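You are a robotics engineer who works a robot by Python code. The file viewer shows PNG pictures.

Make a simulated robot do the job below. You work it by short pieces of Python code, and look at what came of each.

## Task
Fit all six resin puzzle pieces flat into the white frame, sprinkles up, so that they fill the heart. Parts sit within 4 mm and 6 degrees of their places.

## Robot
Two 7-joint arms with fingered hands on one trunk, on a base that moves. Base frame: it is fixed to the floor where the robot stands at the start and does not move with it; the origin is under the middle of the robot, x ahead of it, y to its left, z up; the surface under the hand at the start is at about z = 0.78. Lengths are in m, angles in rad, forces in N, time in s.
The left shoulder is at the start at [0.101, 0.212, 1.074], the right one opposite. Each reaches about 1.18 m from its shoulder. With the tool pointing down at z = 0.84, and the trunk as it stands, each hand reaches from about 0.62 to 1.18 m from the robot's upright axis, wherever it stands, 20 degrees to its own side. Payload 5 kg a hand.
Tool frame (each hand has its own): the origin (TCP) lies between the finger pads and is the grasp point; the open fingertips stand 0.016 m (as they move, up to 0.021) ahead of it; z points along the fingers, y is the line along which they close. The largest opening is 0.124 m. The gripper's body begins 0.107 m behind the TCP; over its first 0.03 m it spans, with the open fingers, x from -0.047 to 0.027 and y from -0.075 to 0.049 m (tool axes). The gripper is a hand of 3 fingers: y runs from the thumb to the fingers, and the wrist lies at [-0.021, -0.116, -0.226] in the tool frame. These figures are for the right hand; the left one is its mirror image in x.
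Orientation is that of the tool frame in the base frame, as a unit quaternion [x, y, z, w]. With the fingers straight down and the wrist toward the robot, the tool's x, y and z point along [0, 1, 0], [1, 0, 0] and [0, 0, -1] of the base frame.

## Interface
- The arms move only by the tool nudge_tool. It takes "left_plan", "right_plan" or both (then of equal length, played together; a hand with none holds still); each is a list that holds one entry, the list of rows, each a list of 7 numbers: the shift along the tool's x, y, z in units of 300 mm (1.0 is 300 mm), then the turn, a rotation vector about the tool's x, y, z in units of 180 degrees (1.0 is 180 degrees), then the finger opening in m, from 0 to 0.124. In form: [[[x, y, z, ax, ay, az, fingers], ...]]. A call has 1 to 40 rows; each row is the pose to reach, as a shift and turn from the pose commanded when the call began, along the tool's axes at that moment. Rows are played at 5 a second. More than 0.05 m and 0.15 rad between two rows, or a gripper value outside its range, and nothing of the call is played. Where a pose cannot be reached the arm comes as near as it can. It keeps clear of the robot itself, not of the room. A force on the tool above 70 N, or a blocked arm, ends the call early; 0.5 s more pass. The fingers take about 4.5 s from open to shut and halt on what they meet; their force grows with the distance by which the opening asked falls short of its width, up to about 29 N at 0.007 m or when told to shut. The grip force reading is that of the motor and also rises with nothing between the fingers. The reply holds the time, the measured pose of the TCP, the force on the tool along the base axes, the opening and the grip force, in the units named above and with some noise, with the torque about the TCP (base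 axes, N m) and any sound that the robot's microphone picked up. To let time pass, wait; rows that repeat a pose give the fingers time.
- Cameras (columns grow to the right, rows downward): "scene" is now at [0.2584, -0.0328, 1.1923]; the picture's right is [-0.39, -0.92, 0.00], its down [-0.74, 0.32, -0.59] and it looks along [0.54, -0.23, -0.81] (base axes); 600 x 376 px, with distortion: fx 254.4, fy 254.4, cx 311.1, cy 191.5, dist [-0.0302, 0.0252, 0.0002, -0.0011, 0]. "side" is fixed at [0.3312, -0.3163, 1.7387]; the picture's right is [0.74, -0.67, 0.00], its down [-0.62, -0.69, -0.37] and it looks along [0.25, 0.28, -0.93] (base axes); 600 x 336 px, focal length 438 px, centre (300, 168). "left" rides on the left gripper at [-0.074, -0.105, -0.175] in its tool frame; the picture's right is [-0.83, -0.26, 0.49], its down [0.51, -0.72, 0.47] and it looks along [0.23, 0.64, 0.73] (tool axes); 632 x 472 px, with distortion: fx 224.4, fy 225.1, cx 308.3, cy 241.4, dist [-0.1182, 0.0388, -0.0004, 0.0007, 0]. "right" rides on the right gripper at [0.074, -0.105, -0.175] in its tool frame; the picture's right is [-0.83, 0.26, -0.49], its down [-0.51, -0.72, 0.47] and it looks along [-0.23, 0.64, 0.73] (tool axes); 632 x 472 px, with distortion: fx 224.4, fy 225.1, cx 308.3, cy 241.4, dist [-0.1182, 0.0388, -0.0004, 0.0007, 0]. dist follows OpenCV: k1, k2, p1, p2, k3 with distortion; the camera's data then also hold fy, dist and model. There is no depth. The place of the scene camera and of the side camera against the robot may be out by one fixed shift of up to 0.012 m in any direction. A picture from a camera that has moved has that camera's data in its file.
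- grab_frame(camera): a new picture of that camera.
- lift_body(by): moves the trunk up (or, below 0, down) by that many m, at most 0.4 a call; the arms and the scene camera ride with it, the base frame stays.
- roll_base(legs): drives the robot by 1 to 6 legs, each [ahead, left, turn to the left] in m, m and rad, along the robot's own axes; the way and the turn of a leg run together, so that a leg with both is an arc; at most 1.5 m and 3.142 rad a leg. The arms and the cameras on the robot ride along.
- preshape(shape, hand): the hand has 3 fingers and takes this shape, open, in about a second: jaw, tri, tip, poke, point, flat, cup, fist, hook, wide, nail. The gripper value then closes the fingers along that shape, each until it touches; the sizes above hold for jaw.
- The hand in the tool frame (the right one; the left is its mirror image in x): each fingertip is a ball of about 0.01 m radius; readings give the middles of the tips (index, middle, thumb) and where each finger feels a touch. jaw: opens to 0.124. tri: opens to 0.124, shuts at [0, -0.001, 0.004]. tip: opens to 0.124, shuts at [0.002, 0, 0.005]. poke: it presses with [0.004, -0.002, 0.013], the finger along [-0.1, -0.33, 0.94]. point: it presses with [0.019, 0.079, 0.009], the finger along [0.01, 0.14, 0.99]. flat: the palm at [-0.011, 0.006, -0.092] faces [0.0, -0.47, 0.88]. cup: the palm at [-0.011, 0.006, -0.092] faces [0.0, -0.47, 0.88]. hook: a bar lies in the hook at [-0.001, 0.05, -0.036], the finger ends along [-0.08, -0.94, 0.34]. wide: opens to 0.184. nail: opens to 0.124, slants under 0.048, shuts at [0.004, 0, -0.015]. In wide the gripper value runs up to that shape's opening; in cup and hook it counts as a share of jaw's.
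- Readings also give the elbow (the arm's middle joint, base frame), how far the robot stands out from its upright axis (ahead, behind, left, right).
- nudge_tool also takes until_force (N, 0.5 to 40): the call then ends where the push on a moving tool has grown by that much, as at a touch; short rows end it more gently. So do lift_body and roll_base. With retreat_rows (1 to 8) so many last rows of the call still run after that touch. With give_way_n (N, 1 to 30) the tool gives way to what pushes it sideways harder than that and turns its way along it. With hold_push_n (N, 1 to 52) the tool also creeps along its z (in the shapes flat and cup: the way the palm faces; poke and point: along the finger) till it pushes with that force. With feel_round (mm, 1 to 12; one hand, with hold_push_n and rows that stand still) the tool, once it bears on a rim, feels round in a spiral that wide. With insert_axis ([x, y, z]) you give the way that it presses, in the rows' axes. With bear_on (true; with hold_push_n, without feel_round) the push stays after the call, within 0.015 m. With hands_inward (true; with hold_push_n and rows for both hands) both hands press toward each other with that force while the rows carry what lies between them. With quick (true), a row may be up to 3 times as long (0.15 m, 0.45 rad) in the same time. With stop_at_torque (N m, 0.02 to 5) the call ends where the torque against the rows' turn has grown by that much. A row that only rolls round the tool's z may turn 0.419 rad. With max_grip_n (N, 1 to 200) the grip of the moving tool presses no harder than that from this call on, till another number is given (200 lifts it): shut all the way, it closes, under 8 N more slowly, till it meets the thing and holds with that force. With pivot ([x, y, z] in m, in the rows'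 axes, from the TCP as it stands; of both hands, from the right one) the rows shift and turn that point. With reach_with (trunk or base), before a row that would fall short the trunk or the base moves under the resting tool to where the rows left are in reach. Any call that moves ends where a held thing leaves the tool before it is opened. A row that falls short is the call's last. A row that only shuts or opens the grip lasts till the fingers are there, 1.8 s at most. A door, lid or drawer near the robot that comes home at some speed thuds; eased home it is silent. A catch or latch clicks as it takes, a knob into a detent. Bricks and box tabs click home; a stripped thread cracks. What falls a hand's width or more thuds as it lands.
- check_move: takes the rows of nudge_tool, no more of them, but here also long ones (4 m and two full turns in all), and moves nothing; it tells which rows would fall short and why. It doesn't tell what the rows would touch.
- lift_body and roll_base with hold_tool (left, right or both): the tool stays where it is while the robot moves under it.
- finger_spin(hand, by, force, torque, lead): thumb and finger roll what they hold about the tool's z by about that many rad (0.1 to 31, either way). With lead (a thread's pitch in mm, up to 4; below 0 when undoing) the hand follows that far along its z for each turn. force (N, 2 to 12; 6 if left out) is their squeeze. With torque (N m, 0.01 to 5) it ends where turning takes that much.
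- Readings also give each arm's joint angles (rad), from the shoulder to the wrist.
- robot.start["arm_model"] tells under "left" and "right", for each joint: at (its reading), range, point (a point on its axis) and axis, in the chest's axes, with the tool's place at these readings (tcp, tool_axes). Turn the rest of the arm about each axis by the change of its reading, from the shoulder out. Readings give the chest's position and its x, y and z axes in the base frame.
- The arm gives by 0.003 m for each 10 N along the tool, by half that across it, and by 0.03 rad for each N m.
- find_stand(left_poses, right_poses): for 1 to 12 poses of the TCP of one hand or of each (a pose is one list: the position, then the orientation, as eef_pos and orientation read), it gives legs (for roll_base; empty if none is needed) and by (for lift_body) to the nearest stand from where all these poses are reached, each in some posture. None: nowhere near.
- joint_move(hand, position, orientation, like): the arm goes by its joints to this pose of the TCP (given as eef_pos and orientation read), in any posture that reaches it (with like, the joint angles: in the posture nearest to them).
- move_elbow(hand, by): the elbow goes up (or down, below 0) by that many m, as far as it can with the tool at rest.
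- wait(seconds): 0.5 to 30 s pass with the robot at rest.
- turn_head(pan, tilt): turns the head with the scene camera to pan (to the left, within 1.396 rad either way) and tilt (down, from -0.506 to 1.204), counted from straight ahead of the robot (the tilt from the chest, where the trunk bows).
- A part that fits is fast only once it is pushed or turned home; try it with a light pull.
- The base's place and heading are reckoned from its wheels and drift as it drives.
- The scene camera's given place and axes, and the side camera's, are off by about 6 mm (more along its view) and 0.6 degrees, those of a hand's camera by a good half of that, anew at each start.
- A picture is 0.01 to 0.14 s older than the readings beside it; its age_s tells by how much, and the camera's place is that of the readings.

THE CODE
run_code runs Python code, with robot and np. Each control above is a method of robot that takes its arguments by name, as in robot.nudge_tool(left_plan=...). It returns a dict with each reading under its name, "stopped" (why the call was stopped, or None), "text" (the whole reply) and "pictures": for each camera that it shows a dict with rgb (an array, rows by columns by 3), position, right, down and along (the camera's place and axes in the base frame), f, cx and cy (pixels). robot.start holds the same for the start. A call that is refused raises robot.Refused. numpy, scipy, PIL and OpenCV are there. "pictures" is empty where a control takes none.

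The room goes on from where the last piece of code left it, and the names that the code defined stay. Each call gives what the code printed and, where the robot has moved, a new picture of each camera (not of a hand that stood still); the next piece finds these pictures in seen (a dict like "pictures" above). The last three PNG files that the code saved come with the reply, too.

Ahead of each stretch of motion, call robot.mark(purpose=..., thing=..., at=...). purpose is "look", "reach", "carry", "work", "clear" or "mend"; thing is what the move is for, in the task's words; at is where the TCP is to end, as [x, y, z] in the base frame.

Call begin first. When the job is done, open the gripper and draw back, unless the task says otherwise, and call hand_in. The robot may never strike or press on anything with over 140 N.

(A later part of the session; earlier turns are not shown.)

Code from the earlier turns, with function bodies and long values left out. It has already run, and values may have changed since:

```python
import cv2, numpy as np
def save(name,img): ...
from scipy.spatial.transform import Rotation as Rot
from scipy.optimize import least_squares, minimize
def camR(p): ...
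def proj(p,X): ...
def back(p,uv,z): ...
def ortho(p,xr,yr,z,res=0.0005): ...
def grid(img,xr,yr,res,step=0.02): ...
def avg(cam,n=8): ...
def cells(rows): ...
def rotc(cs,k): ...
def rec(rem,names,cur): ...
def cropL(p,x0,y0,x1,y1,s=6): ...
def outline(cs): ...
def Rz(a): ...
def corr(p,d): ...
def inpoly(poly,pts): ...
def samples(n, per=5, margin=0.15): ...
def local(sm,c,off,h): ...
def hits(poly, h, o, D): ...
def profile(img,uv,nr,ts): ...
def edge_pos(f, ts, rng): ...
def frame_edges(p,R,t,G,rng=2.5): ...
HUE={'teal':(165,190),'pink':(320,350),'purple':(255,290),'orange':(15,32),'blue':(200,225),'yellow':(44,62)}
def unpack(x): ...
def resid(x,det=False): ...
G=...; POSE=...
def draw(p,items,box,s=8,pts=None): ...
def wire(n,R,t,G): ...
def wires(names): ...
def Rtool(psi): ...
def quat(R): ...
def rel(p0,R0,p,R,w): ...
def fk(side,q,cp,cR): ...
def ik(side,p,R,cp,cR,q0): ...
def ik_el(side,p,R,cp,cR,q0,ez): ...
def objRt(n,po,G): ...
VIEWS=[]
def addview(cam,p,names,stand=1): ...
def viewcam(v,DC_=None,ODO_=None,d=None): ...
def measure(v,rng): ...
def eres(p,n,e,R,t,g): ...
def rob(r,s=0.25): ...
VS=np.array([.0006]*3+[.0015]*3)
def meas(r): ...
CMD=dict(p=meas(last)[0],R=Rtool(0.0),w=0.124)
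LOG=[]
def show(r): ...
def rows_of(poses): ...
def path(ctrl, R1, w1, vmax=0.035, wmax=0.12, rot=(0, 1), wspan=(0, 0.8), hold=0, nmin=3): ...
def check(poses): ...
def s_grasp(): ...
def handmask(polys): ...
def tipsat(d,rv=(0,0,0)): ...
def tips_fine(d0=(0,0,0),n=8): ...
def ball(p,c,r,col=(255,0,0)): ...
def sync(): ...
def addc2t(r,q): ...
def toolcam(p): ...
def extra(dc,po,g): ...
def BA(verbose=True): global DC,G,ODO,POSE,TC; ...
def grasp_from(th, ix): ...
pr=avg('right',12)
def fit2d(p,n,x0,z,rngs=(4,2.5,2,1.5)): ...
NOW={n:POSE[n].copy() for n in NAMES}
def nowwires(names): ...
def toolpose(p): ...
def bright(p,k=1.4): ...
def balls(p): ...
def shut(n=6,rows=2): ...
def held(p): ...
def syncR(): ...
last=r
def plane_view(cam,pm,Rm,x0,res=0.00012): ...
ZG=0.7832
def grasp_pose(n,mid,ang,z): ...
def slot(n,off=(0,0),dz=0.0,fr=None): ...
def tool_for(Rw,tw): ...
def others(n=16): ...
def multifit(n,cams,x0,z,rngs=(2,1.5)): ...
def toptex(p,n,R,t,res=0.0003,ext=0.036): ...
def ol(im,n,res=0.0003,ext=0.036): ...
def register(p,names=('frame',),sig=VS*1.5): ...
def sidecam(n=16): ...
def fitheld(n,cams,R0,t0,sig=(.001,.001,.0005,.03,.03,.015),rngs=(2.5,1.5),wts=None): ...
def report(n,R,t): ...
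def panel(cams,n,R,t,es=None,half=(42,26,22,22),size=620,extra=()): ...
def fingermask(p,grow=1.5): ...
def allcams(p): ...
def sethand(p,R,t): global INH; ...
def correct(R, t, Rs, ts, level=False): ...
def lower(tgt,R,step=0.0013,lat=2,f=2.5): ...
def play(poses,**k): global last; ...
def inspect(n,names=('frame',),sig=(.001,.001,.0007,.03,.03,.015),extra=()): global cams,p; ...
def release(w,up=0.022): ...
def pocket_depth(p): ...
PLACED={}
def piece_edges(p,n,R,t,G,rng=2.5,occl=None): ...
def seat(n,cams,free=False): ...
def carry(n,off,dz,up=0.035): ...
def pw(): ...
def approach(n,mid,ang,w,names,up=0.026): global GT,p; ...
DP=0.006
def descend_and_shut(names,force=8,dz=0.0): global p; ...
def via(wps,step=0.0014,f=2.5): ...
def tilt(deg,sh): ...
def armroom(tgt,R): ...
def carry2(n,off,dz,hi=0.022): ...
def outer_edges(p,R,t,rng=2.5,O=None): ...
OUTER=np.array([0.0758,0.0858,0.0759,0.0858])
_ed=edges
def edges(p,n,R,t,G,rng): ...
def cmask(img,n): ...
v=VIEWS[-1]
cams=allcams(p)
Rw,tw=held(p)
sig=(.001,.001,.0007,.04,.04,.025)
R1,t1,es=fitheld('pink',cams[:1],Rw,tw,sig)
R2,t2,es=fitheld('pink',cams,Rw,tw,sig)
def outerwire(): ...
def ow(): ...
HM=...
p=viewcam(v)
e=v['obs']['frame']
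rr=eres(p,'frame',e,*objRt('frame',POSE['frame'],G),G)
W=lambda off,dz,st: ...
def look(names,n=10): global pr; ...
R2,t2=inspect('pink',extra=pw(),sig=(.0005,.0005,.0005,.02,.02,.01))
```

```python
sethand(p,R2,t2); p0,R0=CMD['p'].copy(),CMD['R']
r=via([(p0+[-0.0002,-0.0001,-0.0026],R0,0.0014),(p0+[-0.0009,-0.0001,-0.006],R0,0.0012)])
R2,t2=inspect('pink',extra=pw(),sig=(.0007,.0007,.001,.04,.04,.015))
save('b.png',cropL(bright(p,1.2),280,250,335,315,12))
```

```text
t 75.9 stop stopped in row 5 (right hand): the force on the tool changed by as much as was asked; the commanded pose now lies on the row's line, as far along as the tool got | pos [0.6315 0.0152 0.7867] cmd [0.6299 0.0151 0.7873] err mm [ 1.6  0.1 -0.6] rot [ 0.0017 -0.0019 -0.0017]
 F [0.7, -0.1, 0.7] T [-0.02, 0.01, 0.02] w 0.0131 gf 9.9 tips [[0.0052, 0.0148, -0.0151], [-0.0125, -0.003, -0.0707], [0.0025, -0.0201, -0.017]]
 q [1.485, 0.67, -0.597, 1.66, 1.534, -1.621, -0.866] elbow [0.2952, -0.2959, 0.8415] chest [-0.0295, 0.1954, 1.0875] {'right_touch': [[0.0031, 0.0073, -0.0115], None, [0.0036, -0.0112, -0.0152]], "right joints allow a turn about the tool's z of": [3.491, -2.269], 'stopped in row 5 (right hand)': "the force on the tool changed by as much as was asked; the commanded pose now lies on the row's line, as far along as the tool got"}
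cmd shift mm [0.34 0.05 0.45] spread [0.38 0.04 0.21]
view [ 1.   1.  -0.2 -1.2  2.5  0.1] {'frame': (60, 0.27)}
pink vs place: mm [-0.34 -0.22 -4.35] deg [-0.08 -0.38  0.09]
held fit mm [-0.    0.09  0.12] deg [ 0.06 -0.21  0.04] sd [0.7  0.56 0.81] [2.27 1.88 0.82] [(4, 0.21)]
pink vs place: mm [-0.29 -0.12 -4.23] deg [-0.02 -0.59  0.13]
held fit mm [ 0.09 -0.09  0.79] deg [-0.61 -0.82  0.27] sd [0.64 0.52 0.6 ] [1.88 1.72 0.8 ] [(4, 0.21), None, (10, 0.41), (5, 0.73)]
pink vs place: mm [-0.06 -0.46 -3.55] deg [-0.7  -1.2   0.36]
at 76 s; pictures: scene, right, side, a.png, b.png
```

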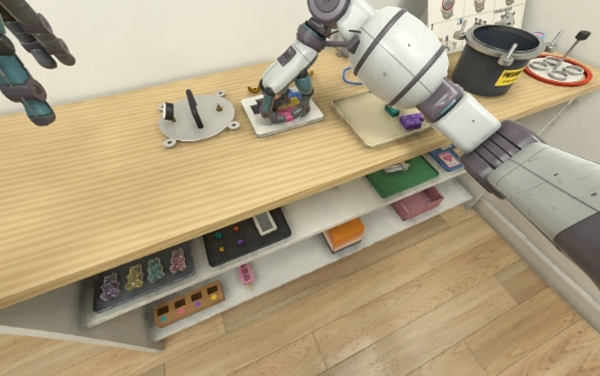

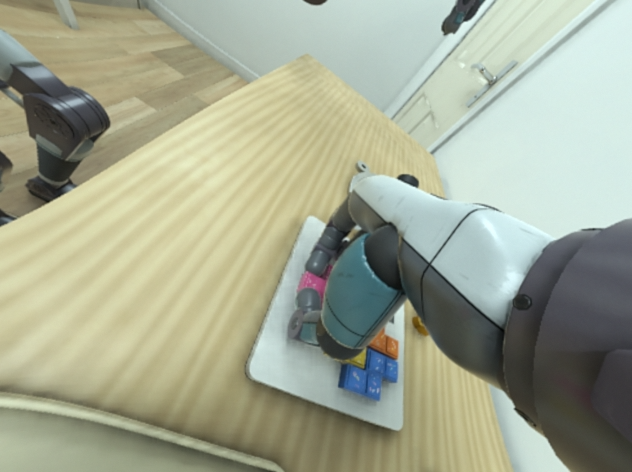

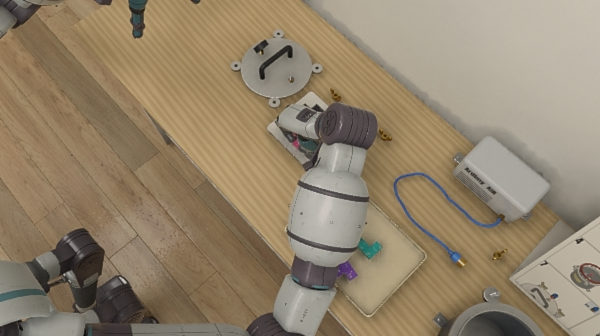

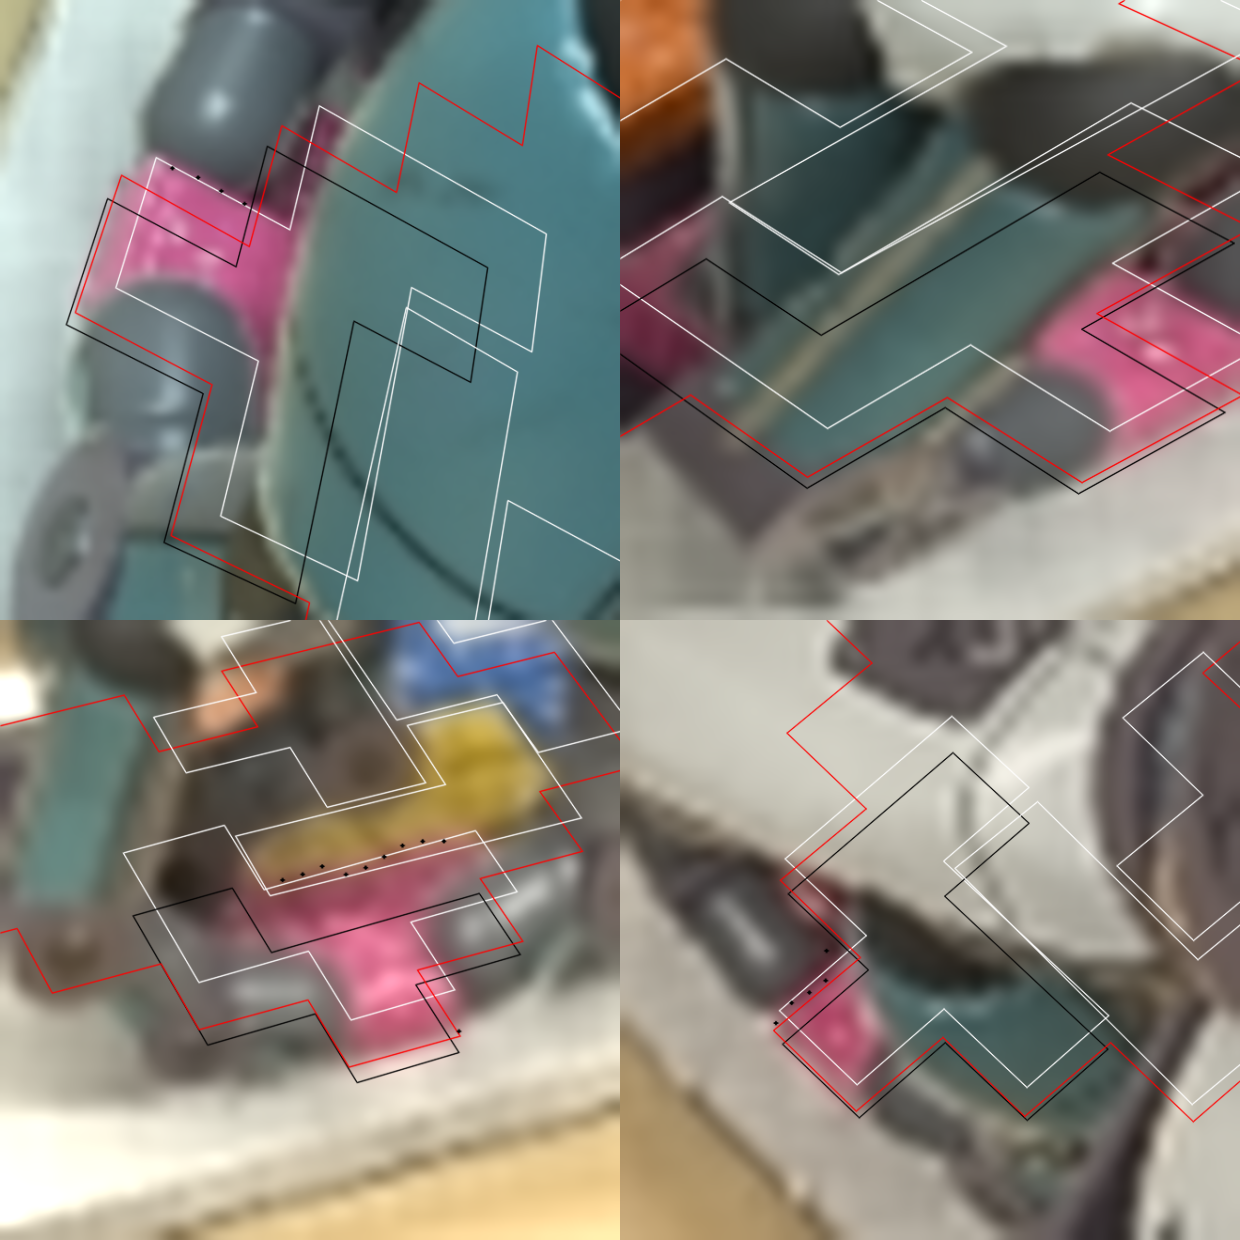

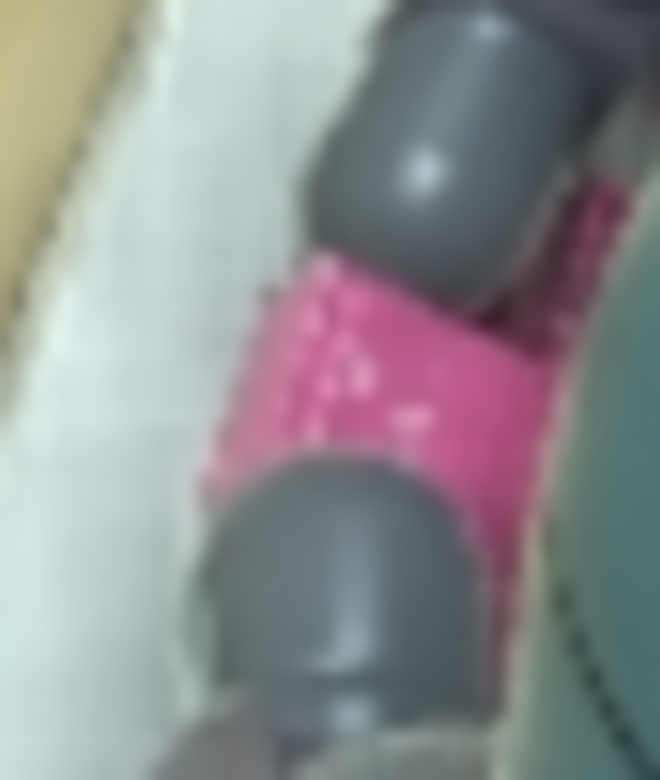

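```python
robot.mark(purpose='clear',thing='pink puzzle piece',at=[float(a) for a in CMD['p']+[0,0,0.022]])
r=release(0.025)
NOW['teal']=POSE['teal']+[0,0,np.pi]; PLACED['pink']=slot('pink',dz=-DP)
approach('teal',(0.021,0.0213),0.0,0.028,['purple','frame'])
cams=allcams(p); cams[3]=register(cams[3])
for n in ('pink','yellow','orange'): seat(n,cams,True); R2,t2,es=seat(n,cams)
save('b.png',panel(cams,'yellow',*PLACED['yellow'],None,extra=pw(),half=(60,56,36,36)))
```

```text
t 78.2 stop None | pos [0.6297 0.0149 0.8091] cmd [0.6302 0.0152 0.8097] err mm [-0.5 -0.3 -0.6] rot [ 0.0017 -0.0019 -0.0017]
 F [0.1, 0.1, 0.7] T [0.04, 0.0, -0.04] w 0.0251 gf 0.0 tips [[0.0042, 0.0221, -0.0137], [-0.0136, -0.0045, -0.0566], [0.003, -0.023, -0.0171]]
 q [1.511, 0.668, -0.59, 1.667, 1.548, -1.646, -0.843] elbow [0.2998, -0.2986, 0.8498] chest [-0.0296, 0.1954, 1.0875] {"right joints allow a turn about the tool's z of": [3.491, -2.269]}
[ 0.5528 -0.2399  0.7832]
11 rows: every row is in reach
t 80.9 stop None | pos [ 0.5531 -0.2403  0.8082] cmd [ 0.5528 -0.2399  0.8092] err mm [ 0.3 -0.4 -1. ] rot [ 0.002  -0.002   0.0011]
 F [-0.4, 0.2, 0.0] T [0.02, -0.02, 0.02] w 0.0277 gf 0.1 tips [[0.0045, 0.0238, -0.014], [-0.0132, -0.0038, -0.056], [0.0029, -0.0255, -0.0172]]
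 q [1.264, 1.058, -0.34, 1.644, 1.787, -1.693, -1.147] elbow [0.155, -0.4263, 0.894] chest [-0.0296, 0.1954, 1.0873] {"right joints allow a turn about the tool's z of": [3.84, -2.094]}
view [ 1.   0.6 -0.  -1.7  2.4  1.3] {'frame': (18, 0.46)}
None [ 0.5702 -0.2614  1.5417] None [ 0.5541 -0.24    0.8095]
held fit mm [-0.02 -0.48 -0.16] deg [-0.32 -0.17  0.53] sd [0.37 0.27 0.36] [1.2  1.14 0.61] [None, (32, 0.56), (26, 0.55), (30, 0.35)]
pink vs place: mm [ 0.01 -0.55 -6.16] deg [-0.32 -0.16  0.53]
held fit mm [-0.21 -0.52 -0.  ] deg [-0.  -0.   0.3] sd [0.26 0.21 0.01] [0.01 0.01 0.51] [None, (32, 0.55), (27, 0.61), (30, 0.35)]
pink vs place: mm [-0.22 -0.52 -6.  ] deg [-0.  -0.   0.3]
held fit mm [-0.02 -0.04 -0.52] deg [ 0.54 -0.06  0.4 ] sd [0.38 0.47 0.52] [1.72 1.55 0.92] [None, (20, 0.2), (20, 0.35), (23, 0.17)]
yellow vs place: mm [-0.78 -0.75 -6.52] deg [ 0.54 -0.06 -0.78]
held fit mm [-0.28  0.35 -0.  ] deg [0.   0.   0.24] sd [0.22 0.28 0.01] [0.01 0.01 0.64] [None, (20, 0.21), (20, 0.25), (23, 0.22)]
yellow vs place: mm [-1.06 -0.49 -6.  ] deg [ 0.   -0.   -0.94]
held fit mm [ 0.78  0.2  -0.67] deg [0.9  0.34 0.79] sd [0.4  0.27 0.35] [1.44 1.   0.64] [None, (33, 0.44), (31, 0.65), (27, 0.19)]
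orange vs place: mm [ 0.93  1.02 -6.67] deg [ 0.9   0.34 -0.08]
held fit mm [ 0.37  0.53 -0.  ] deg [0.   0.   0.96] sd [0.26 0.21 0.01] [0.01 0.01 0.68] [None, (33, 0.42), (31, 0.66), (28, 0.45)]
orange vs place: mm [ 0.6   1.15 -6.  ] deg [0.   0.   0.09]
at 81 s; pictures: scene, right, side, a.png, b.png
```

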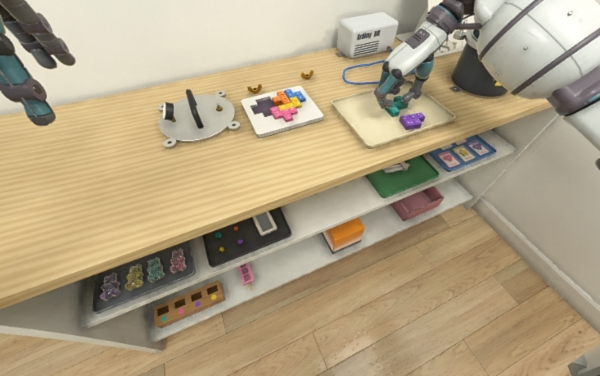

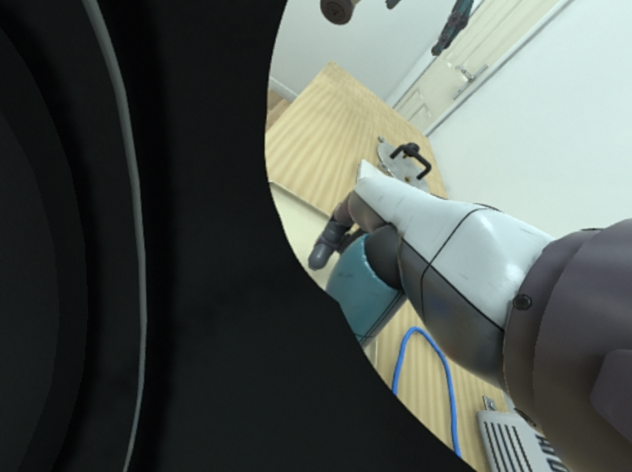

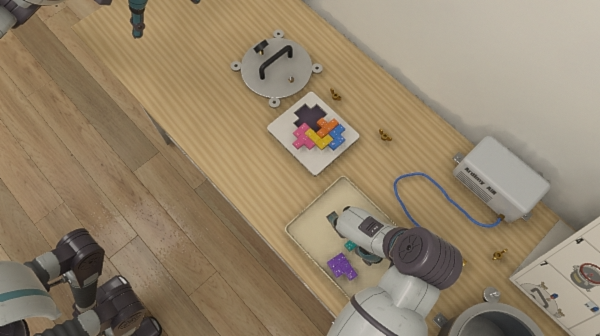

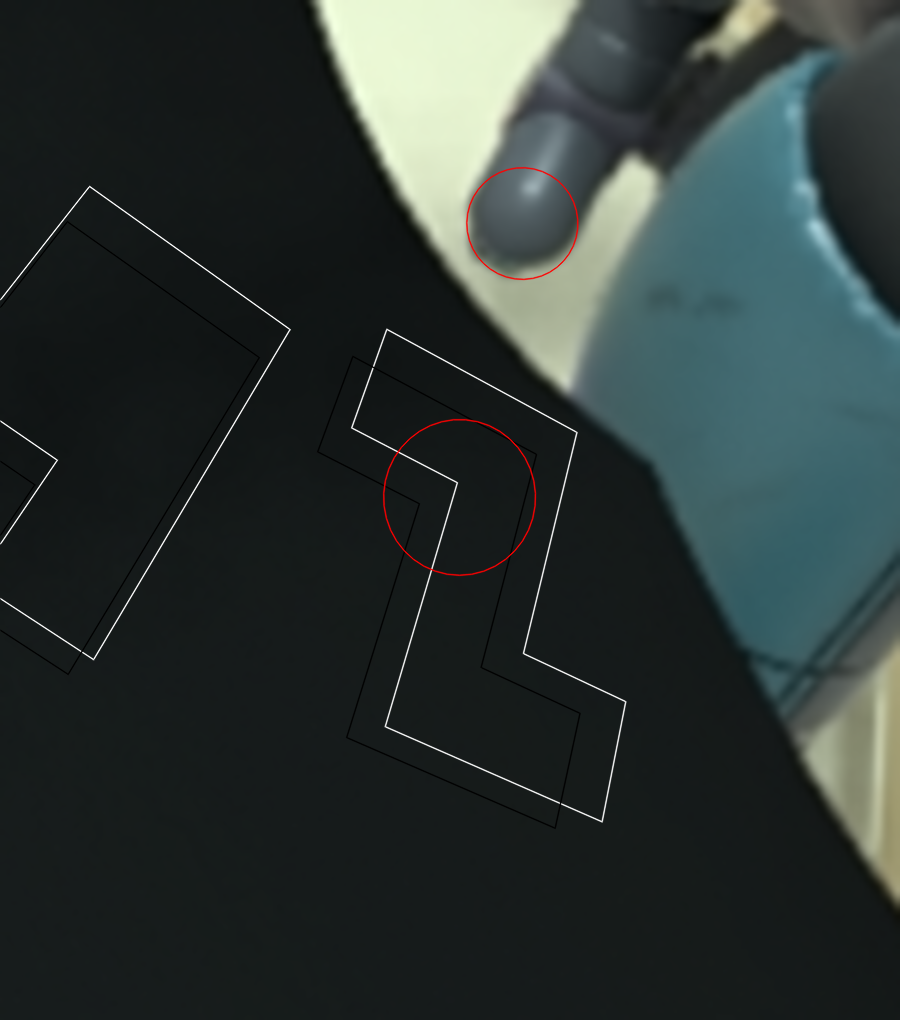

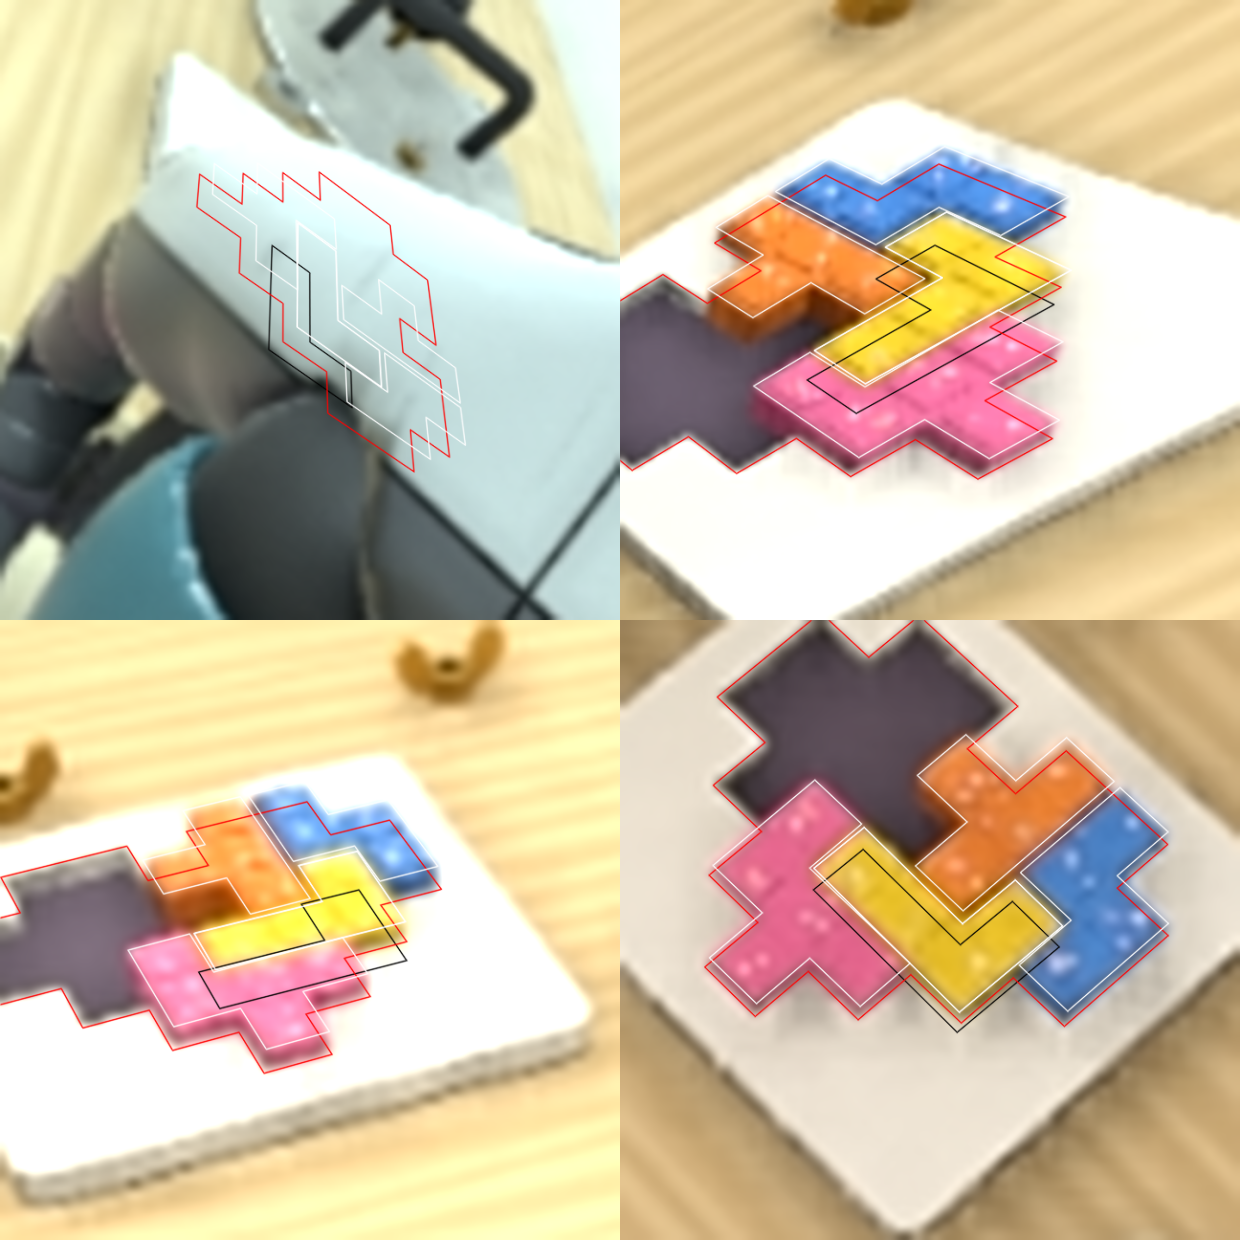

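```python
VIEWS.pop()
c2=np.array(last['chest position']); R2c=np.array(last['chest axes']).T
def camgap(q,pt,R):
    pts=fk('right',q,c2,R2c)[2]; a,b=pts[4],pts[5]; d=(b-a)/np.linalg.norm(b-a); cpos=pt+R@[0.074,-0.105,-0.175]; v_=cpos-b
    bolt=np.array([0.505,-0.487,0.95])-b
    return round(np.linalg.norm(v_-(v_@d)*d),3),round(-v_@d,3),'bolt',round(np.linalg.norm(bolt-(bolt@d)*d),3)
print('now',camgap(last['right_joint angles'],*meas(last)))
print('at pink place',camgap(LOG[-3][1]['right_joint angles'],*meas(LOG[-3][1])))
for nm,(tg,R) in (('Z hover',(CMD['p'],CMD['R'])),('Z',grasp_pose('teal',(0.021,0.0213),0,ZG)),('P',grasp_pose('purple',(0.006,0.0135),0,ZG+0.026))):
    q=np.array(last['right_joint angles'])
    for ez in (0.885,0.92,0.96,1.0):
        q,e,m,j=ik_el('right',tg,R,c2,R2c,q,ez); print(nm,ez,np.round(q,2),camgap(q,tg,R))
xs=fit2d(cams[2],'teal',NOW['teal'],G['z0'],(2.5,1.5)); print(xs[0],NOW['teal'])
save('a.png',draw(bright(cams[2],1.2),nowwires(['teal','purple']),(350,0,600,150),5))
```

```text
now (np.float64(0.041), np.float64(0.103), 'bolt', np.float64(0.118))
at pink place (np.float64(0.062), np.float64(0.09), 'bolt', np.float64(0.258))
Z hover 0.885 [ 1.24  1.03 -0.29  1.65  1.76 -1.72 -1.14] (np.float64(0.038), np.float64(0.102), 'bolt', np.float64(0.12))
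Z hover 0.92 [ 1.31  1.12 -0.44  1.65  1.84 -1.63 -1.16] (np.float64(0.045), np.float64(0.098), 'bolt', np.float64(0.12))
Z hover 0.96 [ 1.44  1.2  -0.66  1.65  1.93 -1.53 -1.19] (np.float64(0.053), np.float64(0.094), 'bolt', np.float64(0.123))
Z hover 1.0 [ 1.64  1.27 -0.94  1.65  2.02 -1.43 -1.23] (np.float64(0.061), np.float64(0.09), 'bolt', np.float64(0.127))
Z 0.885 [ 1.22  1.05 -0.33  1.64  1.76 -1.67 -1.17] (np.float64(0.041), np.float64(0.1), 'bolt', np.float64(0.114))
Z 0.92 [ 1.29  1.13 -0.48  1.64  1.84 -1.58 -1.19] (np.float64(0.049), np.float64(0.097), 'bolt', np.float64(0.113))
Z 0.96 [ 1.43  1.21 -0.71  1.64  1.93 -1.48 -1.22] (np.float64(0.057), np.float64(0.092), 'bolt', np.float64(0.114))
Z 1.0 [ 1.64  1.27 -1.    1.64  2.02 -1.39 -1.26] (np.float64(0.064), np.float64(0.087), 'bolt', np.float64(0.117))
P 0.885 [ 0.96  1.11 -0.05  1.81  1.78 -1.63 -1.02] (np.float64(0.052), np.float64(0.095), 'bolt', np.float64(0.134))
P 0.92 [ 0.98  1.2  -0.14  1.81  1.85 -1.54 -1.04] (np.float64(0.057), np.float64(0.092), 'bolt', np.float64(0.135))
P 0.96 [ 1.04  1.29 -0.28  1.81  1.92 -1.45 -1.07] (np.float64(0.064), np.float64(0.088), 'bolt', np.float64(0.136))
P 1.0 [ 1.2   1.38 -0.51  1.81  2.   -1.35 -1.11] (np.float64(0.07), np.float64(0.083), 'bolt', np.float64(0.138))
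[ 0.5704 -0.2682  1.5394] [ 0.5702 -0.2614  1.5417]
at 81 s; pictures: a.png
```

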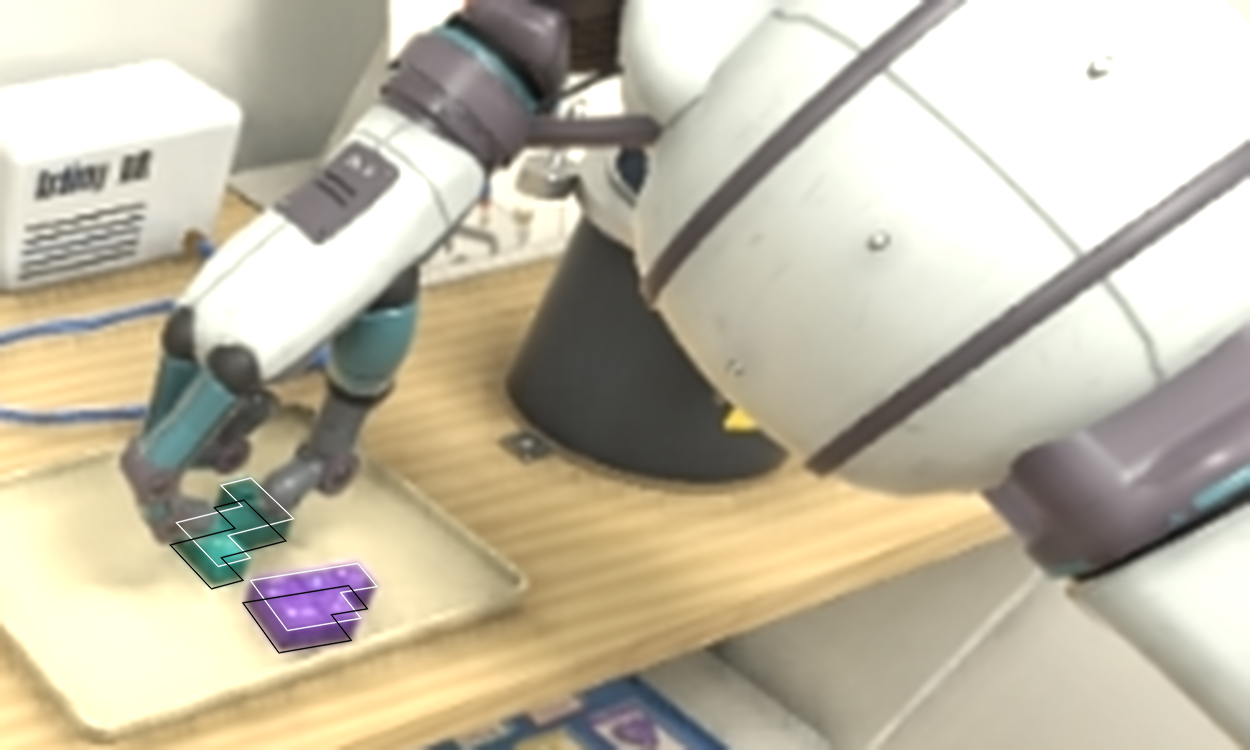

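```python
robot.mark(purpose='mend',thing='teal puzzle piece',at=[float(a) for a in CMD['p']])
r=robot.move_elbow(hand='right',by=0.13); last=r; show(r)
syncR()
p=look(['purple','teal','frame']); print(toolpose(p)[0])
save('a.png',draw(bright(p,1.1),nowwires(['teal','purple'])+balls(p),(200,225,380,395),6))
save('b.png',p['rgb'])
```

```text
t 82.8 stop None | pos [ 0.5532 -0.2401  0.8085] cmd [ 0.5528 -0.2399  0.8092] err mm [ 0.4 -0.2 -0.7] rot [ 0.002  -0.      0.0011]
 F [0.2, 0.3, -0.5] T [0.02, -0.01, 0.0] w 0.0277 gf 0.0 tips [[0.0045, 0.0238, -0.014], [-0.0132, -0.0038, -0.056], [0.0029, -0.0255, -0.0172]]
 q [1.766, 1.285, -1.105, 1.644, 2.063, -1.396, -1.255] elbow [0.1419, -0.4662, 1.0201] chest [-0.0297, 0.1954, 1.0874] {}
cmd rot [-0.      0.      0.0002]
cmd shift mm [-0.22  0.06 -0.14] spread [0.19 0.3  0.09]
view [ 0.5  1.4  0.7 -0.7  3.6 -0.5] {'purple': (36, 0.28), 'teal': (11, 0.52), 'frame': (19, 0.31)}
[ 0.5546 -0.2399  0.8089]
at 83 s; pictures: scene, side, a.png, b.png
```

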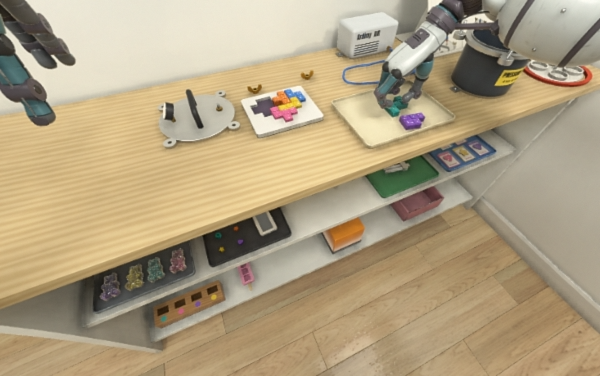

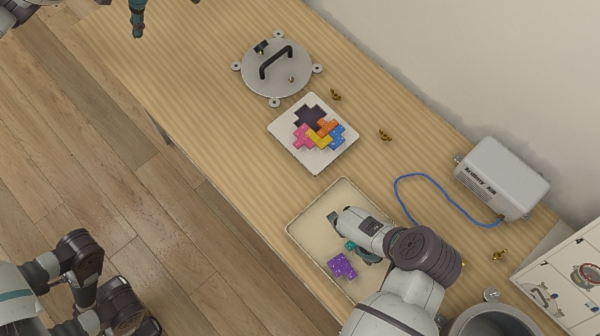

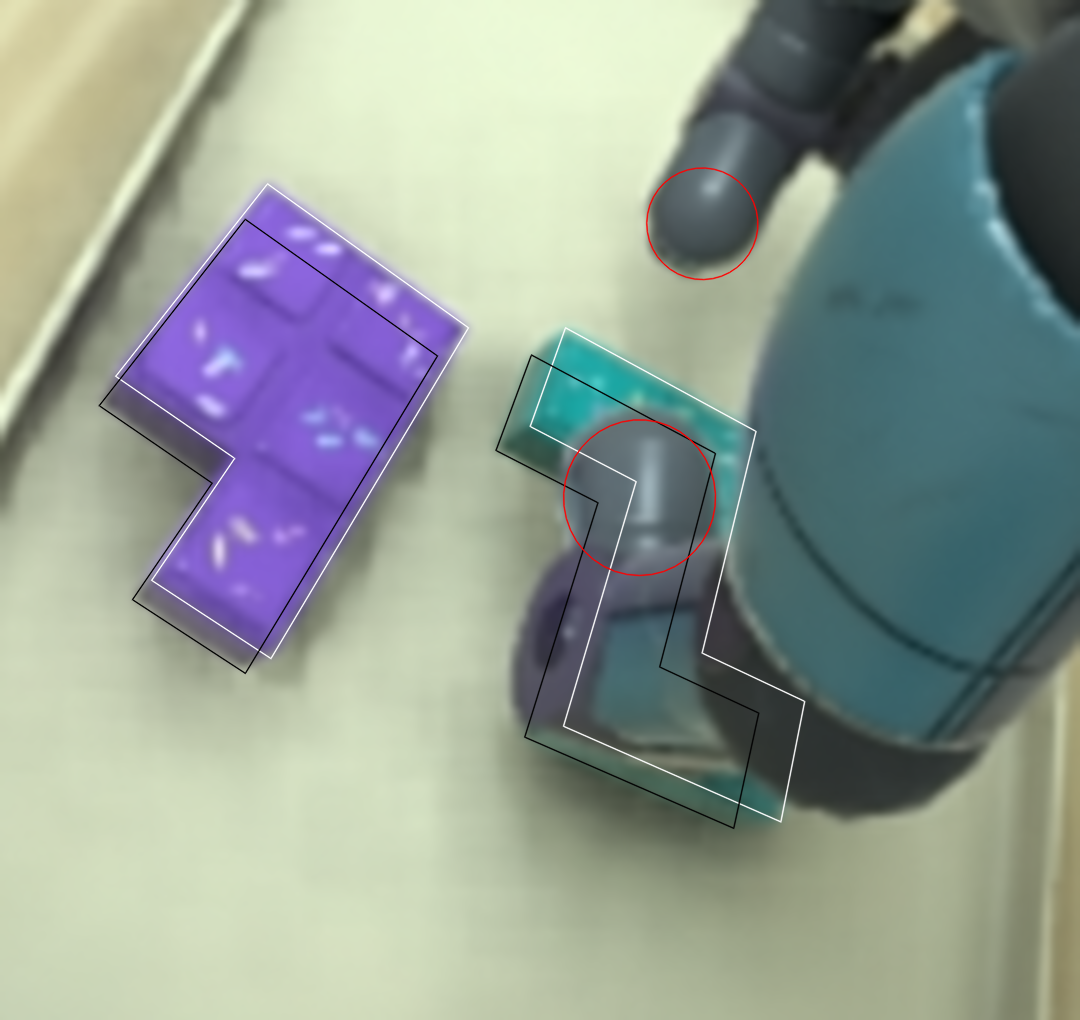

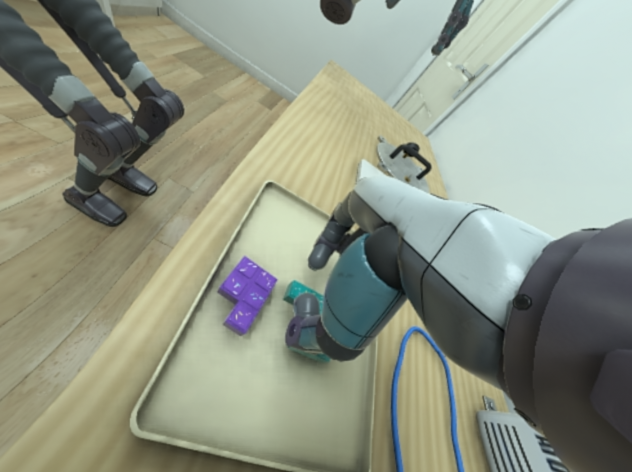

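```python
def descend_and_shut(names,force=8,dz=0.0,gain=0.85):
    global p
    n,mid,ang,w=GT; err=toolpose(p)[0]-CMD['p']
    tgt,R=grasp_pose(n,mid,ang,ZG+dz); tgt[:2]-=gain*err[:2]
    robot.mark(purpose='reach',thing=n+' puzzle piece',at=[float(a) for a in tgt])
    r=play(path([tgt+[0,0,0.02],tgt+[0,0,0.012],tgt],R,w,vmax=0.006),until_force=3.0)
    if r['stopped']: sync()
    p=look(names); print(toolpose(p)[0])
    im=draw(bright(p,1.4),nowwires([n])+balls(p),(265,235,355,345),8)
    Rw,tw=objRt(n,NOW[n],G); uv=np.round(proj(p,tw+Rw@[*mid,G['h']])).astype(int)
    there=cmask(p['rgb'][uv[1]-5:uv[1]+6,uv[0]-5:uv[0]+6],n).mean(); print('there',there)
    if not r['stopped'] and there>0.6:
        r=shut(force); p=look([m for m in names if m!=n]); print(toolpose(p)[0]); sethand(p,Rw,tw)
        im=np.hstack([im,draw(bright(p,1.4),nowwires([n])+balls(p),(265,235,355,345),8)])
    save('a.png',im)
descend_and_shut(['purple','teal'],10)
```

```text
t 84.6 stop None | pos [ 0.5528 -0.2401  0.7836] cmd [ 0.5511 -0.2398  0.7832] err mm [ 1.7 -0.3  0.4] rot [0.0021 0.004  0.0031]
 F [1.3, 0.4, -0.5] T [-0.01, -0.02, 0.02] w 0.0277 gf 0.1 tips [[0.0045, 0.0238, -0.014], [-0.0132, -0.0038, -0.056], [0.0029, -0.0255, -0.0172]]
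 q [1.765, 1.288, -1.155, 1.642, 2.066, -1.354, -1.285] elbow [0.1405, -0.4686, 1.0165] chest [-0.0317, 0.1948, 1.0869] {"right joints allow a turn about the tool's z of": [3.665, -2.094]}
view [ 0.5  1.5  0.6 -1.8  1.7 -0.5] {'purple': (36, 0.33), 'teal': (5, 0.4)}
[ 0.553  -0.2396  0.7831]
there 0.9917355371900827
t 86.3 stop None | pos [ 0.5528 -0.24    0.7835] cmd [ 0.5511 -0.2398  0.7832] err mm [ 1.7 -0.2  0.3] rot [0.002  0.002  0.0031]
 F [-0.4, 0.4, -1.0] T [-0.02, 0.0, 0.03] w 0.0138 gf 10.0 tips [[0.0052, 0.0142, -0.0145], [-0.0121, -0.0048, -0.0663], [0.0038, -0.0196, -0.0174]]
 q [1.765, 1.288, -1.155, 1.642, 2.066, -1.354, -1.285] elbow [0.1405, -0.4686, 1.0165] chest [-0.0317, 0.1947, 1.0869] {'left_mean force': [0.14, 0.1, -0.14], 'right_mean force': [-0.09, 0.08, -0.07], 'right_touch': [[0.0037, 0.0079, -0.0122], None, [0.0024, -0.0121, -0.0151]], "right joints allow a turn about the tool's z of": [3.665, -2.094]}
view [ 0.5  1.5  0.6 -2.1  1.4  0.7] {'purple': (36, 0.34)}
[ 0.553  -0.2395  0.783 ]
at 86 s; pictures: scene, right, side, a.png
```

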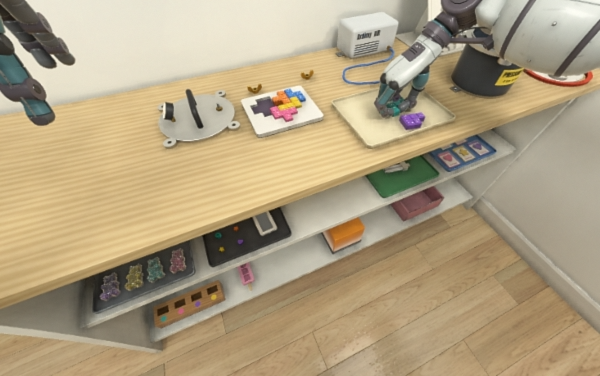

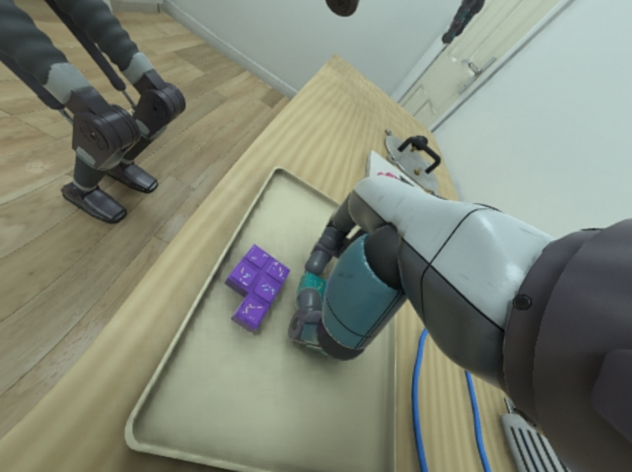

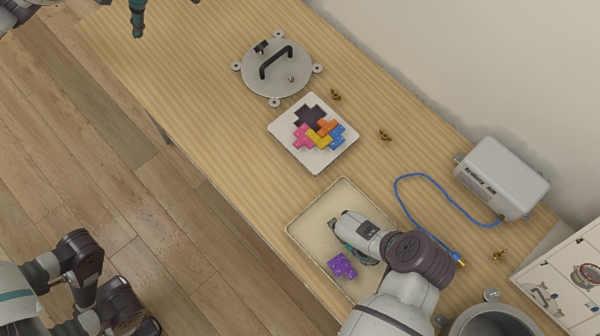

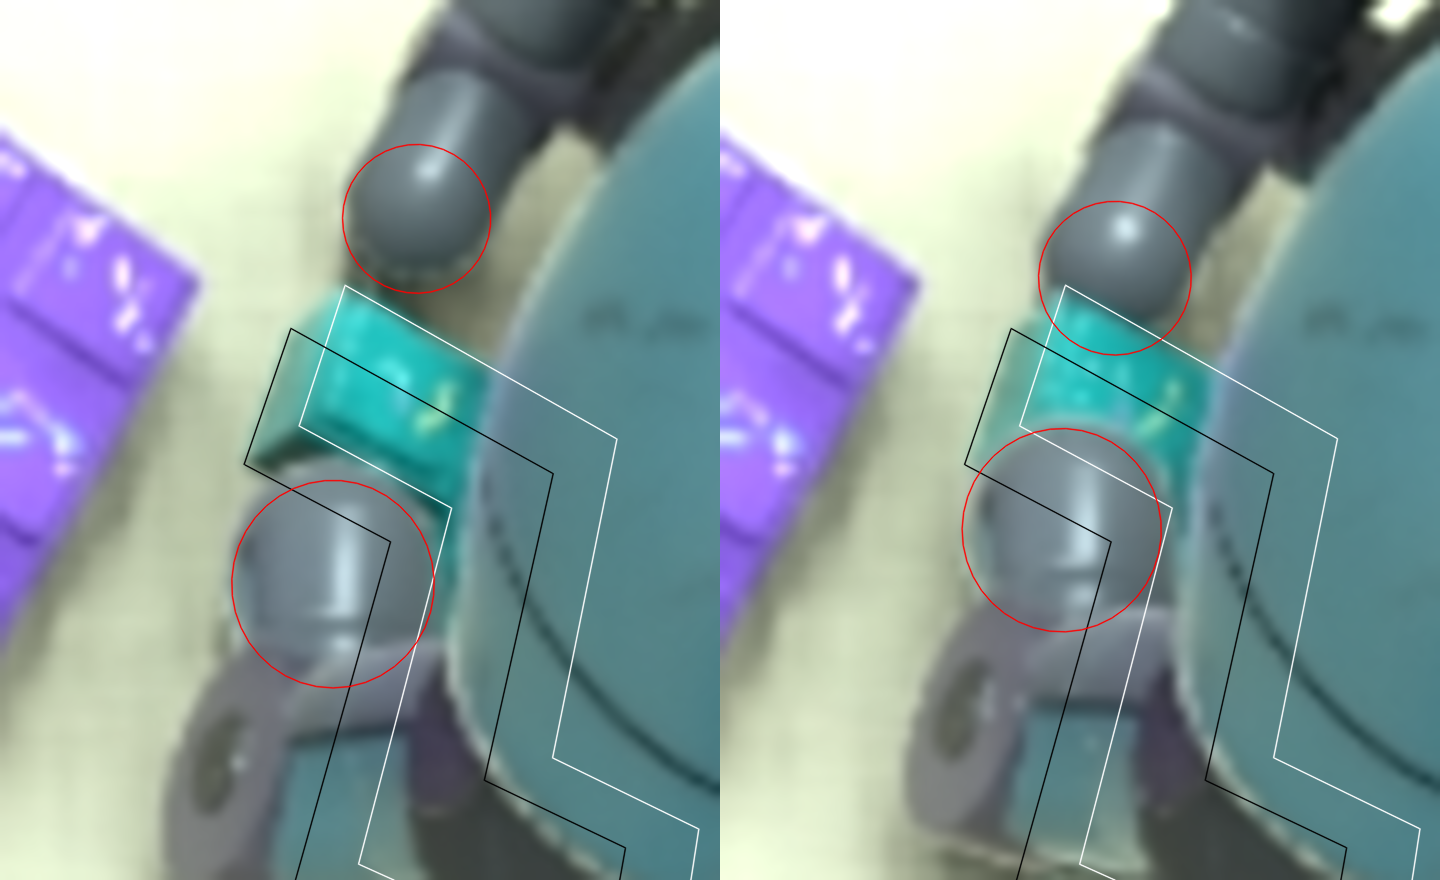

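```python
xr=(0.73,0.82); yr=(0.0,0.10)
save('b.png',np.vstack([np.hstack([grid(ortho(q,xr,yr,z,0.00025),xr,yr,0.00025,0.01) for q in (viewcam(VIEWS[1]),viewcam(VIEWS[17]),viewcam(VIEWS[20]))]) for z in (0.795,0.803)]))
r=carry2('teal',(0.0,0.0015),0.013)
R2,t2=inspect('teal',extra=pw(),sig=(.001,.001,.001,.04,.04,.025))
```

```text
[0.7308 0.0552 0.8034]
18 rows: every row is in reach
t 90.3 stop None | pos [0.7307 0.0562 0.8256] cmd [0.7308 0.0552 0.8254] err mm [-0.1  1.   0.2] rot [ 0.0006 -0.0016 -0.0013]
 F [0.4, -0.6, 0.0] T [-0.03, 0.03, 0.03] w 0.0138 gf 10.0 tips [[0.0052, 0.0142, -0.0145], [-0.0118, -0.0026, -0.0712], [0.0038, -0.0196, -0.0174]]
 q [1.96, 0.75, -1.29, 1.791, 0.869, -1.356, 1.014] elbow [0.3521, -0.3169, 0.9914] chest [-0.0304, 0.1951, 1.0886] {'right_touch': [[0.0031, 0.0071, -0.0114], None, [0.0036, -0.0115, -0.0158]], "right joints allow a turn about the tool's z of": [2.269, -3.665]}
t 91.3 stop None | pos [0.732  0.0563 0.8047] cmd [0.7308 0.0552 0.8034] err mm [1.2 1.1 1.3] rot [ 0.0006 -0.0016 -0.0013]
 F [0.9, -0.1, -0.6] T [0.02, 0.0, 0.0] w 0.0138 gf 9.7 tips [[0.0052, 0.0142, -0.0145], [-0.0118, -0.0026, -0.0712], [0.0038, -0.0196, -0.0174]]
 q [1.929, 0.75, -1.295, 1.787, 0.841, -1.333, 1.021] elbow [0.3478, -0.3177, 0.98] chest [-0.0304, 0.195, 1.0885] {'right_touch': [[0.0029, 0.007, -0.0122], None, [0.0026, -0.0122, -0.0151]], "right joints allow a turn about the tool's z of": [2.269, -3.665]}
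view [ 0.8 -0.6 -0.4  0.7 -0.1 -0.5] {'frame': (93, 0.25)}
teal vs place: mm [ 0.82  1.61 12.81] deg [-0.14 -0.23 -0.08]
held fit mm [-0.35 -0.01 -0.24] deg [-0.89  0.66  0.49] sd [0.77 1.   0.9 ] [1.94 1.95 1.26] [(5, 0.14)]
teal vs place: mm [ 0.32  1.39 12.57] deg [-1.03  0.44  0.42]
held fit mm [-0.03 -0.59 -0.1 ] deg [-1.16  0.66  1.23] sd [0.52 0.43 0.56] [1.56 0.97 0.9 ] [(5, 0.13), (12, 0.28), (12, 0.2), (14, 0.25)]
teal vs place: mm [ 0.63  0.75 12.7 ] deg [-1.3   0.44  1.16]
at 91 s; pictures: scene, right, side, b.png, a.png
```

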